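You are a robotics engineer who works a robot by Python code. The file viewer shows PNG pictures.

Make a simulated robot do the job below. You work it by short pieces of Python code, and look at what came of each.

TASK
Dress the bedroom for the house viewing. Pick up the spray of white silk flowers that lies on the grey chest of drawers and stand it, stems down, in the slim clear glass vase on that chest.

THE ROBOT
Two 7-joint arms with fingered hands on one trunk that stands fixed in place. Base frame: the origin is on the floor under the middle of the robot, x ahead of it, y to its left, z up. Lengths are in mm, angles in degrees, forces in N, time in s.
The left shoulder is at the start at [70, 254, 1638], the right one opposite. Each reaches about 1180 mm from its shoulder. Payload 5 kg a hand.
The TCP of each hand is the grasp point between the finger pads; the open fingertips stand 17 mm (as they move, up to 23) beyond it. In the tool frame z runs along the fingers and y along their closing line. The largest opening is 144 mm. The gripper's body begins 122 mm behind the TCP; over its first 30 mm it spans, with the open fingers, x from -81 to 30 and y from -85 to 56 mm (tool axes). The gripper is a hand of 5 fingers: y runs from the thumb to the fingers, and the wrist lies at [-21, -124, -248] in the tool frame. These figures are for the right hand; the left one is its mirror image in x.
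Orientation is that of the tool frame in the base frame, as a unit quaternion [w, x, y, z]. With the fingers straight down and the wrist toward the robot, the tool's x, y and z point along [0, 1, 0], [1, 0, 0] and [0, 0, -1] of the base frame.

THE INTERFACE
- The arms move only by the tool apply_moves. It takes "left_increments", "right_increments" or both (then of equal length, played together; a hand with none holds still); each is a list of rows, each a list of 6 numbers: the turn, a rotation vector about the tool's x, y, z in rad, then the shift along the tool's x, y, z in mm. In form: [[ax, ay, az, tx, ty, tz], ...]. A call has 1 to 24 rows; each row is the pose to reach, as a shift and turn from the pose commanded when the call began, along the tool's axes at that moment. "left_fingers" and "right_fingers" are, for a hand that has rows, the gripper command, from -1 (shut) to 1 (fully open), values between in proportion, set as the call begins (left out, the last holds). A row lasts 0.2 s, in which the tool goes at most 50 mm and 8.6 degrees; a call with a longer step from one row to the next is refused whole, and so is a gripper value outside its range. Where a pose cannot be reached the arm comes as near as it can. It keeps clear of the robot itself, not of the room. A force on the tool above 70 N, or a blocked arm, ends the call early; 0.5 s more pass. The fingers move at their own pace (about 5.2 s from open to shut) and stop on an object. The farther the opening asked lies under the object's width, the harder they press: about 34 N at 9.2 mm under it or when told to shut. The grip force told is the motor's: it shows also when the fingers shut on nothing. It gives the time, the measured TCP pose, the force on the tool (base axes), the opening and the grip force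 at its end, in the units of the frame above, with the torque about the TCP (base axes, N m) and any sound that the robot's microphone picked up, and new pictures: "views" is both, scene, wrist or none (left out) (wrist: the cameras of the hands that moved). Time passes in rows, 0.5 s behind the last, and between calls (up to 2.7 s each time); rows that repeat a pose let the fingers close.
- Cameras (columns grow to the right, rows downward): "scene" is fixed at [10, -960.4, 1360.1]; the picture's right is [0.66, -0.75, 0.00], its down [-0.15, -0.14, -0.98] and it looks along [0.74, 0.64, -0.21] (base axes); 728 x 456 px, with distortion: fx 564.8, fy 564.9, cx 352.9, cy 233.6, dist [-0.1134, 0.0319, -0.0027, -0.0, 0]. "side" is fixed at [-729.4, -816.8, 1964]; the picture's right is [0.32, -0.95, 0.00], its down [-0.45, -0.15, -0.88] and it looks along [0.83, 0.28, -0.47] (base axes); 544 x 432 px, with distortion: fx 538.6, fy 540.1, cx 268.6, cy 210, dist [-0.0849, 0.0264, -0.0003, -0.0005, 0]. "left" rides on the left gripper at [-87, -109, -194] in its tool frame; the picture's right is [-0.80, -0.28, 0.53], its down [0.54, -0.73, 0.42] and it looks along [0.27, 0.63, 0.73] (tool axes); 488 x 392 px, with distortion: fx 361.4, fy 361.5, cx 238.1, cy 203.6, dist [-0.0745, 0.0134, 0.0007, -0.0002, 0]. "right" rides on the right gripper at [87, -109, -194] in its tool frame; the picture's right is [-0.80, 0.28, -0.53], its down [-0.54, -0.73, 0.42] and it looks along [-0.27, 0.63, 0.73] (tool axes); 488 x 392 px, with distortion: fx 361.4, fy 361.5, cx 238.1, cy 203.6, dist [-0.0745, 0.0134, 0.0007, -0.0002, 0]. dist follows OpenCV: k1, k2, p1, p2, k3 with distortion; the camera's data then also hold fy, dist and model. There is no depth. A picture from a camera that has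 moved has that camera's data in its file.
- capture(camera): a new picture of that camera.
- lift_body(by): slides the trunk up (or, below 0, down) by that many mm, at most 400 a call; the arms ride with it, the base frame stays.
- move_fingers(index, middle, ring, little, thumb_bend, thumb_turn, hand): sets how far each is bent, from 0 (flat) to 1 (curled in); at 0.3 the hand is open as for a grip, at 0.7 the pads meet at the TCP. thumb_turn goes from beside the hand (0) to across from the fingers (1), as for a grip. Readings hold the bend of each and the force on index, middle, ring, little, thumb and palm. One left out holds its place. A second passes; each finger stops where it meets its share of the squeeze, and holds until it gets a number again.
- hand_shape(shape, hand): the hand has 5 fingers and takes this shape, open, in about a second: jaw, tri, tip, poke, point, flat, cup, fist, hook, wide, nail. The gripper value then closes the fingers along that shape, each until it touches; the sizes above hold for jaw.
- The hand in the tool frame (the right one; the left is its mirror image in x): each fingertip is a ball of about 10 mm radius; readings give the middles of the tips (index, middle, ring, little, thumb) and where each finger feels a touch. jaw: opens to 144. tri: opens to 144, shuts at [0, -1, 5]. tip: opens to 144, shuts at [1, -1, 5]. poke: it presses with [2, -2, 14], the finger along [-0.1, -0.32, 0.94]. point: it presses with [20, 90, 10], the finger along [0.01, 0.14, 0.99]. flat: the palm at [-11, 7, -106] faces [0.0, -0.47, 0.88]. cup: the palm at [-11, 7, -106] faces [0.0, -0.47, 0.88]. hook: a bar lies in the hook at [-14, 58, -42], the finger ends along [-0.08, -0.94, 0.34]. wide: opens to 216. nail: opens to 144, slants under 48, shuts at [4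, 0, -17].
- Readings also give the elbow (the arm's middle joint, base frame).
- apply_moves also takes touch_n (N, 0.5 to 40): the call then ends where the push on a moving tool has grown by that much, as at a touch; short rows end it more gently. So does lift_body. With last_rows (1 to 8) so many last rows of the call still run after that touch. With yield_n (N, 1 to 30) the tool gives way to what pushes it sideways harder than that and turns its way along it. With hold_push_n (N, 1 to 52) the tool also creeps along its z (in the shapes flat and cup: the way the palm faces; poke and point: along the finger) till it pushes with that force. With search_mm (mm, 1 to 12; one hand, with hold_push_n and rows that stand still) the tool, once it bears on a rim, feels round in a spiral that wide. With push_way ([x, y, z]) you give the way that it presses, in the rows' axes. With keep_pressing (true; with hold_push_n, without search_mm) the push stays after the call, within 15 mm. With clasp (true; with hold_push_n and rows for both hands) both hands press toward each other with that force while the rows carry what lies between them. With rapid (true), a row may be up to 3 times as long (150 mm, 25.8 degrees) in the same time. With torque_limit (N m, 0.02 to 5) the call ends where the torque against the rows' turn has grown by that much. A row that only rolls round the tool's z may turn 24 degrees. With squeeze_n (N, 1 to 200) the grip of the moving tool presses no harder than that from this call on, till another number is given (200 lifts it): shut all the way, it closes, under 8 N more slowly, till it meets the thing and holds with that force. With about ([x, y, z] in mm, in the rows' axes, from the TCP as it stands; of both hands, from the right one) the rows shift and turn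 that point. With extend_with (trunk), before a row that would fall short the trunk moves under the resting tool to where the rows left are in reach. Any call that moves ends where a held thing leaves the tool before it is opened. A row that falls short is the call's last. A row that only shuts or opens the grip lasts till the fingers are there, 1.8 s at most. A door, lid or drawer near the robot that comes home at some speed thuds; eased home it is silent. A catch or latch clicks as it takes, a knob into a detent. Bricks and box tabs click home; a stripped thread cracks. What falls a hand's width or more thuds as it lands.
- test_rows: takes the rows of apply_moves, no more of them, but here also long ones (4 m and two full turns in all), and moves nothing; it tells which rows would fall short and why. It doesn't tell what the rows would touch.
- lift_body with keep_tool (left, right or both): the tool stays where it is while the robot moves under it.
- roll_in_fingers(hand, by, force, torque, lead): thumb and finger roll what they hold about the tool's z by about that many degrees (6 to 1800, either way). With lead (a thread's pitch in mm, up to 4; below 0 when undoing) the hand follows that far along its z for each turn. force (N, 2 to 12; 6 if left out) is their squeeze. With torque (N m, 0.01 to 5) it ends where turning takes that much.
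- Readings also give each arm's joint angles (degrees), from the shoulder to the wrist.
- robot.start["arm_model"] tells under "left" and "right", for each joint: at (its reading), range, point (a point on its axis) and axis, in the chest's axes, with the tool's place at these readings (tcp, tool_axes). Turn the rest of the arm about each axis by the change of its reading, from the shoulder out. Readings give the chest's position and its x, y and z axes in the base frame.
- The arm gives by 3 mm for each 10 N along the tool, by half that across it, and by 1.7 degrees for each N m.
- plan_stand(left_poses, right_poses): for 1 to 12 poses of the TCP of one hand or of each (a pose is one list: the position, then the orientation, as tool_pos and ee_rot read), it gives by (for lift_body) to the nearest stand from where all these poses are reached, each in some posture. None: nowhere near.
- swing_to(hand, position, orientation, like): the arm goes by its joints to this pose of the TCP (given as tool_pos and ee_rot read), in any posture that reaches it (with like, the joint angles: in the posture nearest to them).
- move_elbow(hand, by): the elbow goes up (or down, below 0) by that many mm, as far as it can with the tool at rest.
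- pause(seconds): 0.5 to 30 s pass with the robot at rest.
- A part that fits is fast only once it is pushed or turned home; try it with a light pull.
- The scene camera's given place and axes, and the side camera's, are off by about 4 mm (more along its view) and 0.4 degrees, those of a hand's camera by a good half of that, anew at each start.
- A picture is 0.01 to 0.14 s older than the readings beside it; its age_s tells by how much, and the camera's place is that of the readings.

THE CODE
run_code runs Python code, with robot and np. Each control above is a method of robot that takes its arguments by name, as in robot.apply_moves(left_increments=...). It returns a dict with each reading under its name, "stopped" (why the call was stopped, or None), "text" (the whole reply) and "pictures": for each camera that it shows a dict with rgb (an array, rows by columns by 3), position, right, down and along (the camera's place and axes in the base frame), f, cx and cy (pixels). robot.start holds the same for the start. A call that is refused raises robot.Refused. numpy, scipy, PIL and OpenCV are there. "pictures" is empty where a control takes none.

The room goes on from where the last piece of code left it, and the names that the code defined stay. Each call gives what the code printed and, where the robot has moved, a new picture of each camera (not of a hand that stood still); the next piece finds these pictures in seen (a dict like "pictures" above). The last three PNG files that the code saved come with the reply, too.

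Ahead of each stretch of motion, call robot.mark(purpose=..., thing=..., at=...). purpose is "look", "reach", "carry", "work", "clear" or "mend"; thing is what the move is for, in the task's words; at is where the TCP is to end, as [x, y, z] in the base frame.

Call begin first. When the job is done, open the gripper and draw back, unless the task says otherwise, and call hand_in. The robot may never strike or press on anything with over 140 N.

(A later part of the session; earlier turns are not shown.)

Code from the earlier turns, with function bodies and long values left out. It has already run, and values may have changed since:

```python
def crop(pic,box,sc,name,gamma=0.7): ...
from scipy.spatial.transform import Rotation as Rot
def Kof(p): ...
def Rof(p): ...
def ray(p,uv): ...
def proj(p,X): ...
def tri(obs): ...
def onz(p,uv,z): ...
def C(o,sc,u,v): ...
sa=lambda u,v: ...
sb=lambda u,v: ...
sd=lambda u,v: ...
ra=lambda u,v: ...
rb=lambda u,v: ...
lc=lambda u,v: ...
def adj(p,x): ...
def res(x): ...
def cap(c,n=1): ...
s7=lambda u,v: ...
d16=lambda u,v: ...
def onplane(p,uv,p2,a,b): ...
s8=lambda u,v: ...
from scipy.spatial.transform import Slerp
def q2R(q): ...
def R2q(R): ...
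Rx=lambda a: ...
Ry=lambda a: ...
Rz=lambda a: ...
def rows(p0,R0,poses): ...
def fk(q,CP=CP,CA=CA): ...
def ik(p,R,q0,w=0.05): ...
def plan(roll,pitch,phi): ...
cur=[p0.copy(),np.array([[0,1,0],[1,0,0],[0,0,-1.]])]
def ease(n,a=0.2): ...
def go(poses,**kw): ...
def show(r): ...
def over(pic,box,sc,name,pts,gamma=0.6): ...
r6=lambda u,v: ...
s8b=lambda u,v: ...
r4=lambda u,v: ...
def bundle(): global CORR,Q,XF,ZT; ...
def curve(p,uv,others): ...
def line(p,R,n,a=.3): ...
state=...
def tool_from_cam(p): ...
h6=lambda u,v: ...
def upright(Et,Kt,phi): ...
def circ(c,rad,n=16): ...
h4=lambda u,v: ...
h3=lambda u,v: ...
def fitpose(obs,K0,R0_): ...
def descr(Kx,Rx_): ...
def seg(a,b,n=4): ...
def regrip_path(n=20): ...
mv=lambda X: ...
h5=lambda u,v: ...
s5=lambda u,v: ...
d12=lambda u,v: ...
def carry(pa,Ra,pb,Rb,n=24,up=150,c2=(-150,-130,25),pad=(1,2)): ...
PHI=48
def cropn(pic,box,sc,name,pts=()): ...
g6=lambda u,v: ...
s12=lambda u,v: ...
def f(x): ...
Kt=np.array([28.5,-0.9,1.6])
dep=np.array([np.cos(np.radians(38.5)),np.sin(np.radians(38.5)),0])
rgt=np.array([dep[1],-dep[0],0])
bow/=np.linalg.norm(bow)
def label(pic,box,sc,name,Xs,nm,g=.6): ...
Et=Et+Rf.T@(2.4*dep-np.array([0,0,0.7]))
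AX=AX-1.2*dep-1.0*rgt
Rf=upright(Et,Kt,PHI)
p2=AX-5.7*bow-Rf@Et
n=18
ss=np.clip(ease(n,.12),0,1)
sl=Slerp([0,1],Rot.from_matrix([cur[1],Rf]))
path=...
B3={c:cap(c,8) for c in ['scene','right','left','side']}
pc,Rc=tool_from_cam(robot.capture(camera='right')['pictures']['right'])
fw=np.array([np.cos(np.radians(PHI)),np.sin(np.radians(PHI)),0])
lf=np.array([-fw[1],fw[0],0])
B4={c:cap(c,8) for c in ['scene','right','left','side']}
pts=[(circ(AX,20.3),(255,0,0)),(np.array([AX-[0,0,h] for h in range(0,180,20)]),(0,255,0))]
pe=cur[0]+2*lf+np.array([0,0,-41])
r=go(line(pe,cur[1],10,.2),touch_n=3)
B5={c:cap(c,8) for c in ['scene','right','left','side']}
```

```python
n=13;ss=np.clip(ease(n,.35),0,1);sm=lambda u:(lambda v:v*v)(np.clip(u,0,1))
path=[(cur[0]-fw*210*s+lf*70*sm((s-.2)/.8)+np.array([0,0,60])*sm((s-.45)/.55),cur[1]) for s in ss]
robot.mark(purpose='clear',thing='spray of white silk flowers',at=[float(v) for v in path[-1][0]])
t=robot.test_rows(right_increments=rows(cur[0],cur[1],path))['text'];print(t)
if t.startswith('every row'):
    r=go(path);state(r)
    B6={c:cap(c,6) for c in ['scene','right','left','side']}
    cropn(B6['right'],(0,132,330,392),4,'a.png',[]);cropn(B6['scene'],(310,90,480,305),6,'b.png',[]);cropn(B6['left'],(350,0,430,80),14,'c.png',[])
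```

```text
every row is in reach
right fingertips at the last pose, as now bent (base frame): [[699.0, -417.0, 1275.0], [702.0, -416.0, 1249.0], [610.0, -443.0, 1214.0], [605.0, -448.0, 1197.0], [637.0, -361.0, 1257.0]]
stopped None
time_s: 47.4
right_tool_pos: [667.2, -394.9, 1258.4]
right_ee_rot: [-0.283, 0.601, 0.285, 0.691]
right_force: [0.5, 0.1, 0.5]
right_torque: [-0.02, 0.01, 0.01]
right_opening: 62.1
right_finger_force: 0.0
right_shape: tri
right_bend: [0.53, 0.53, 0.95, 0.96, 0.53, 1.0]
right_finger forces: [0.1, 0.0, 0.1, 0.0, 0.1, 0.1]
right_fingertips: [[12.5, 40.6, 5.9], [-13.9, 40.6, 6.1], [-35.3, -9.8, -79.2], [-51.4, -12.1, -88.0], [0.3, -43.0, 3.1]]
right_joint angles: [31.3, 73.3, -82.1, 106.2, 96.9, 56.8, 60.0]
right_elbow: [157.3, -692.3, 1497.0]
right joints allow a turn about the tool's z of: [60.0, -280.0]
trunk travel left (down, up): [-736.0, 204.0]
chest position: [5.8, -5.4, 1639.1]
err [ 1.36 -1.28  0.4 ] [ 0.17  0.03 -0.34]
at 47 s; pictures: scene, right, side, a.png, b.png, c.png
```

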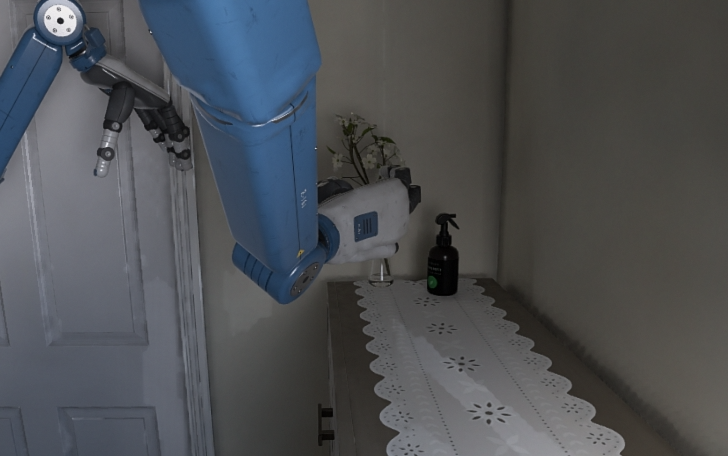

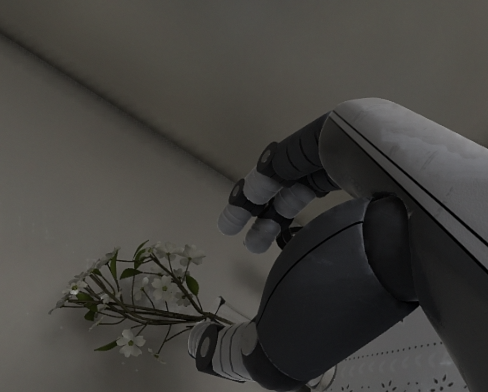

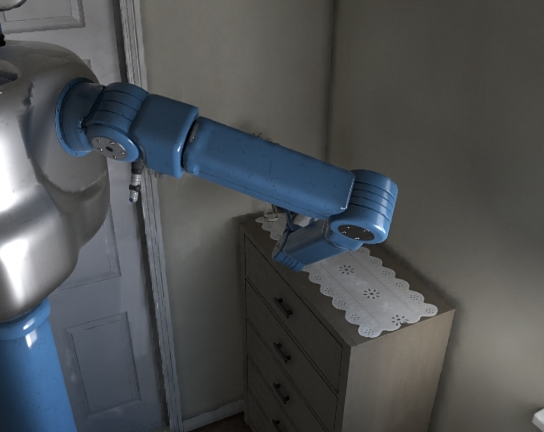

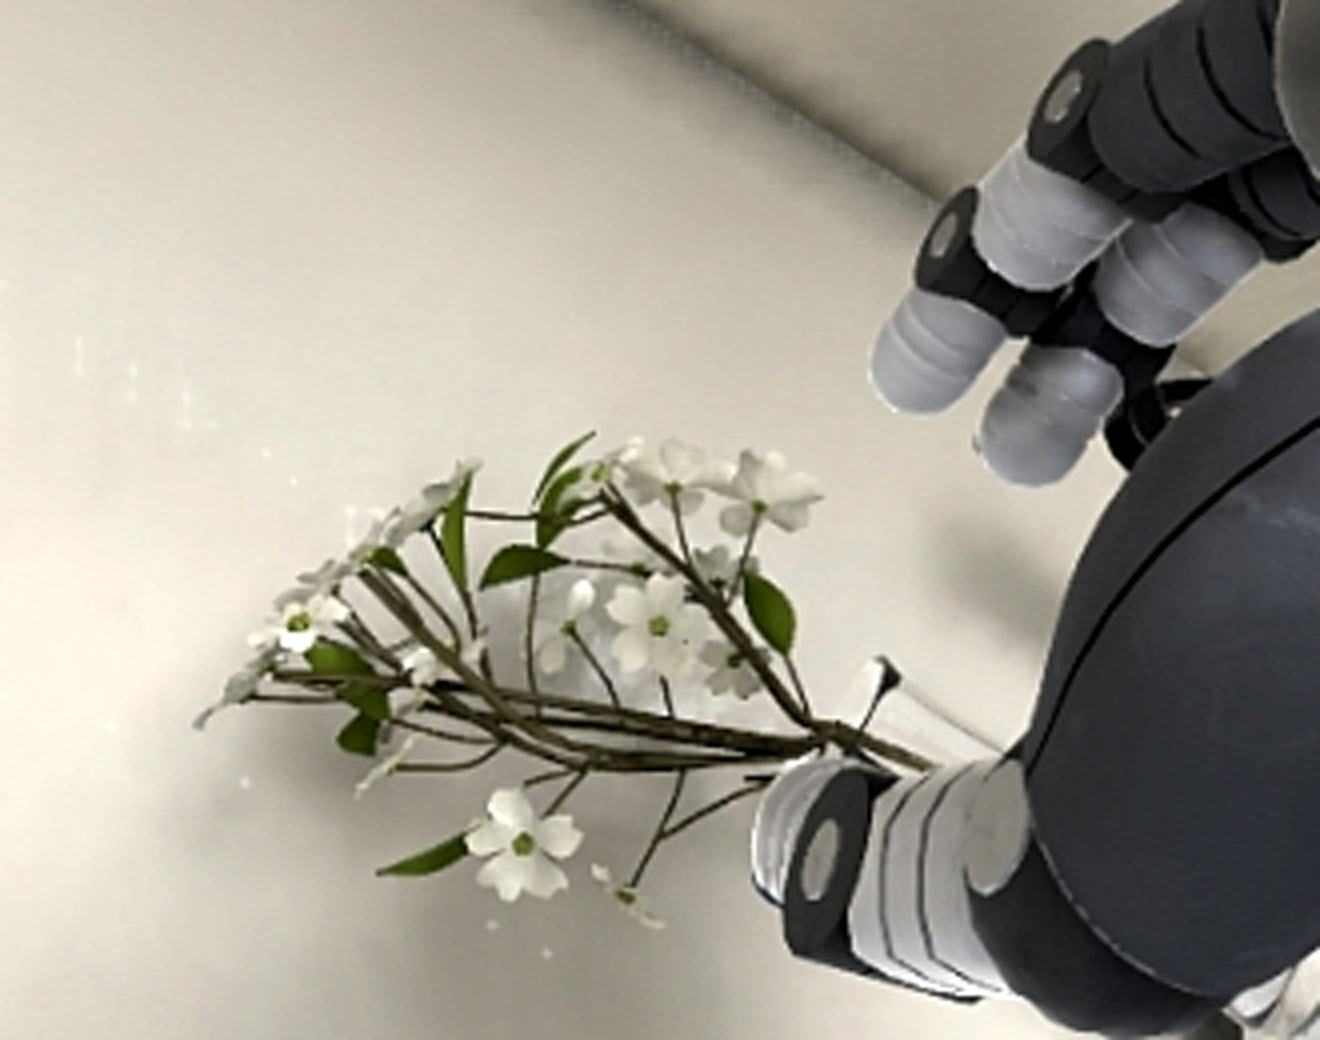

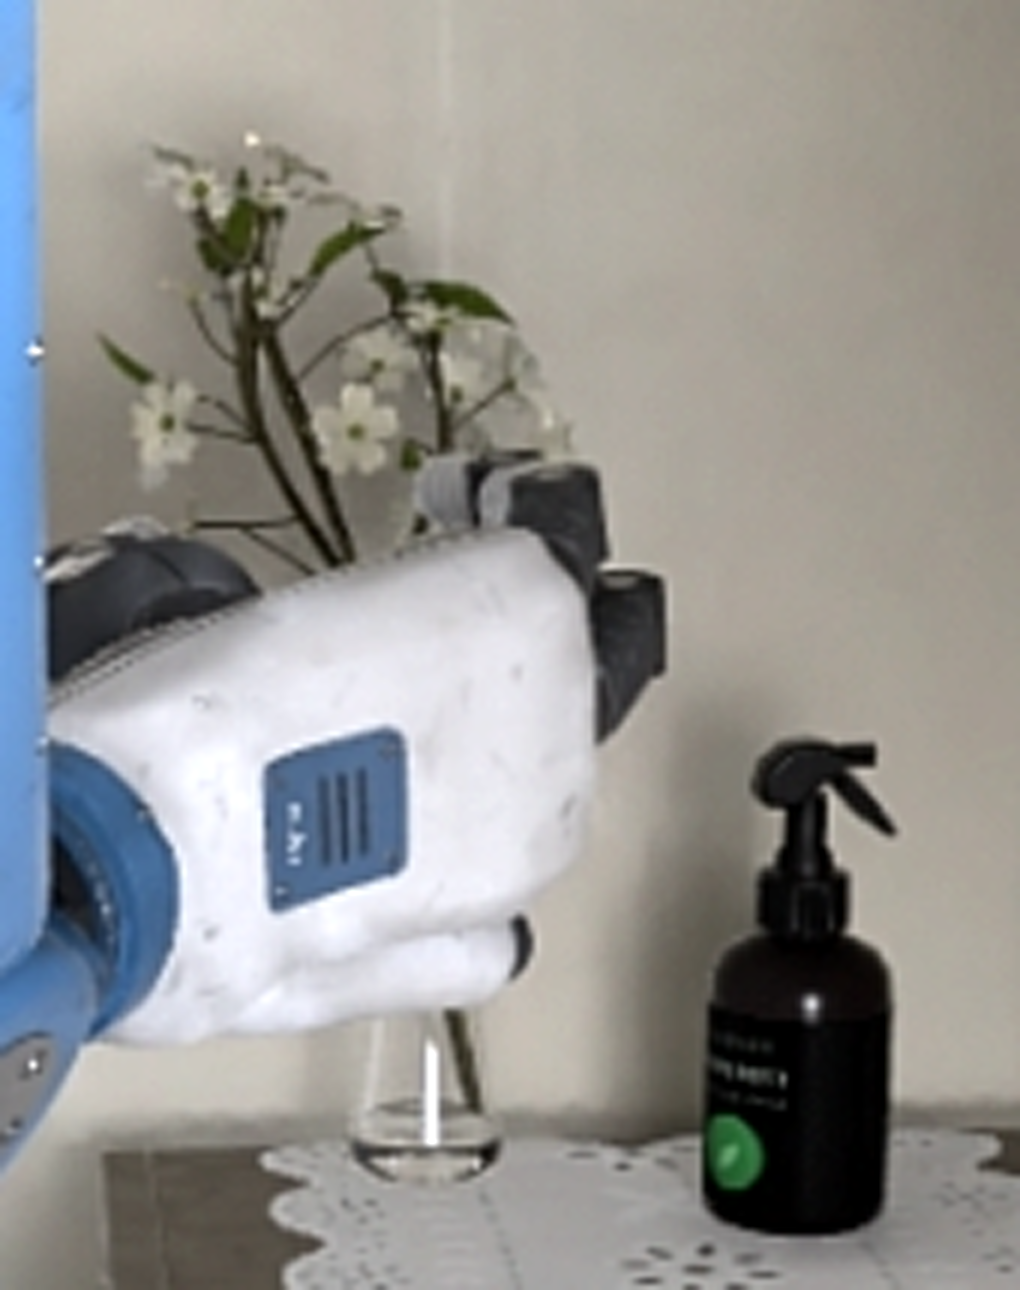

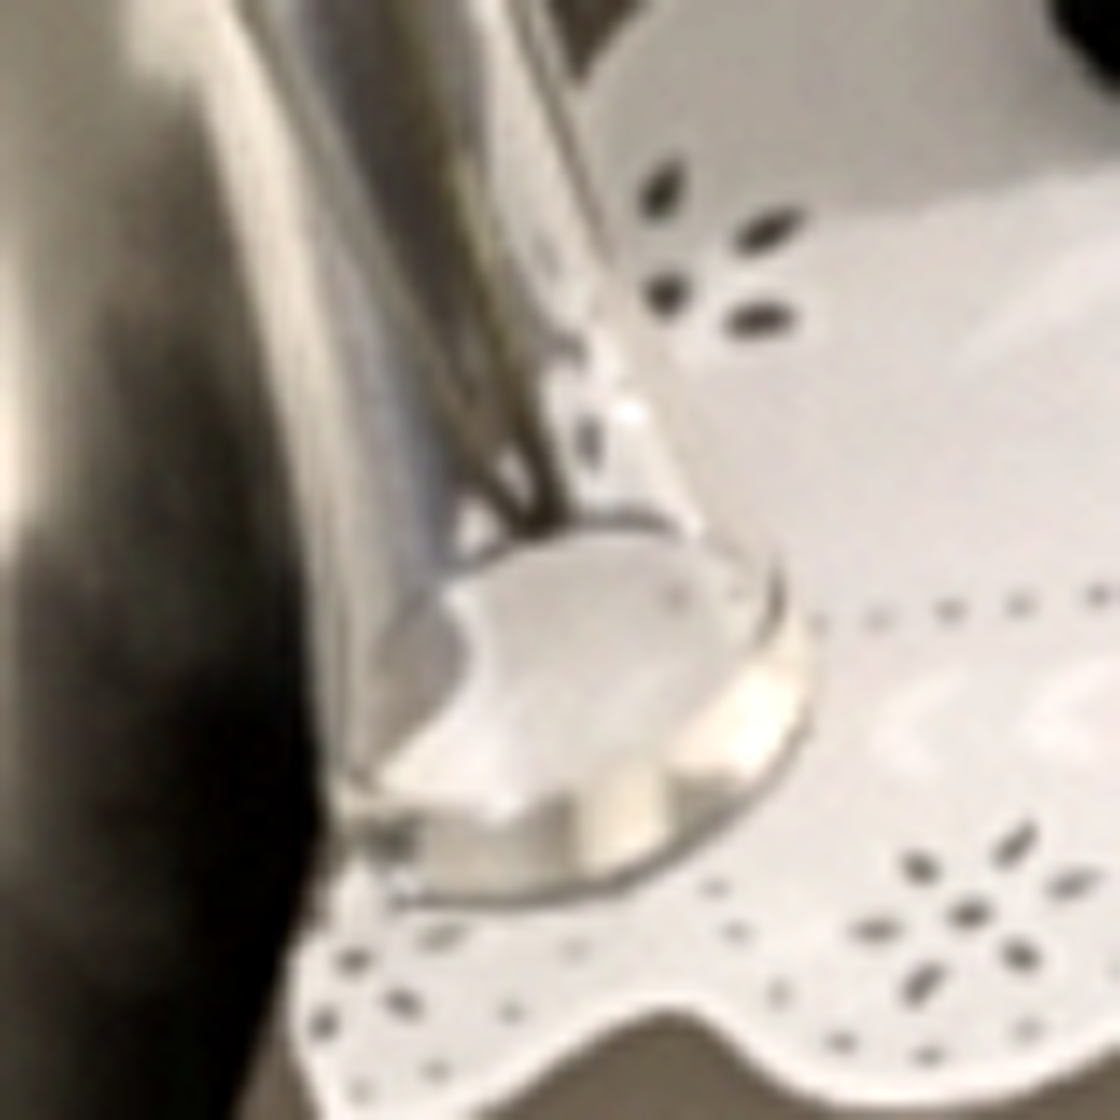

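Request:
hand_in()

```text
Handed in.
```

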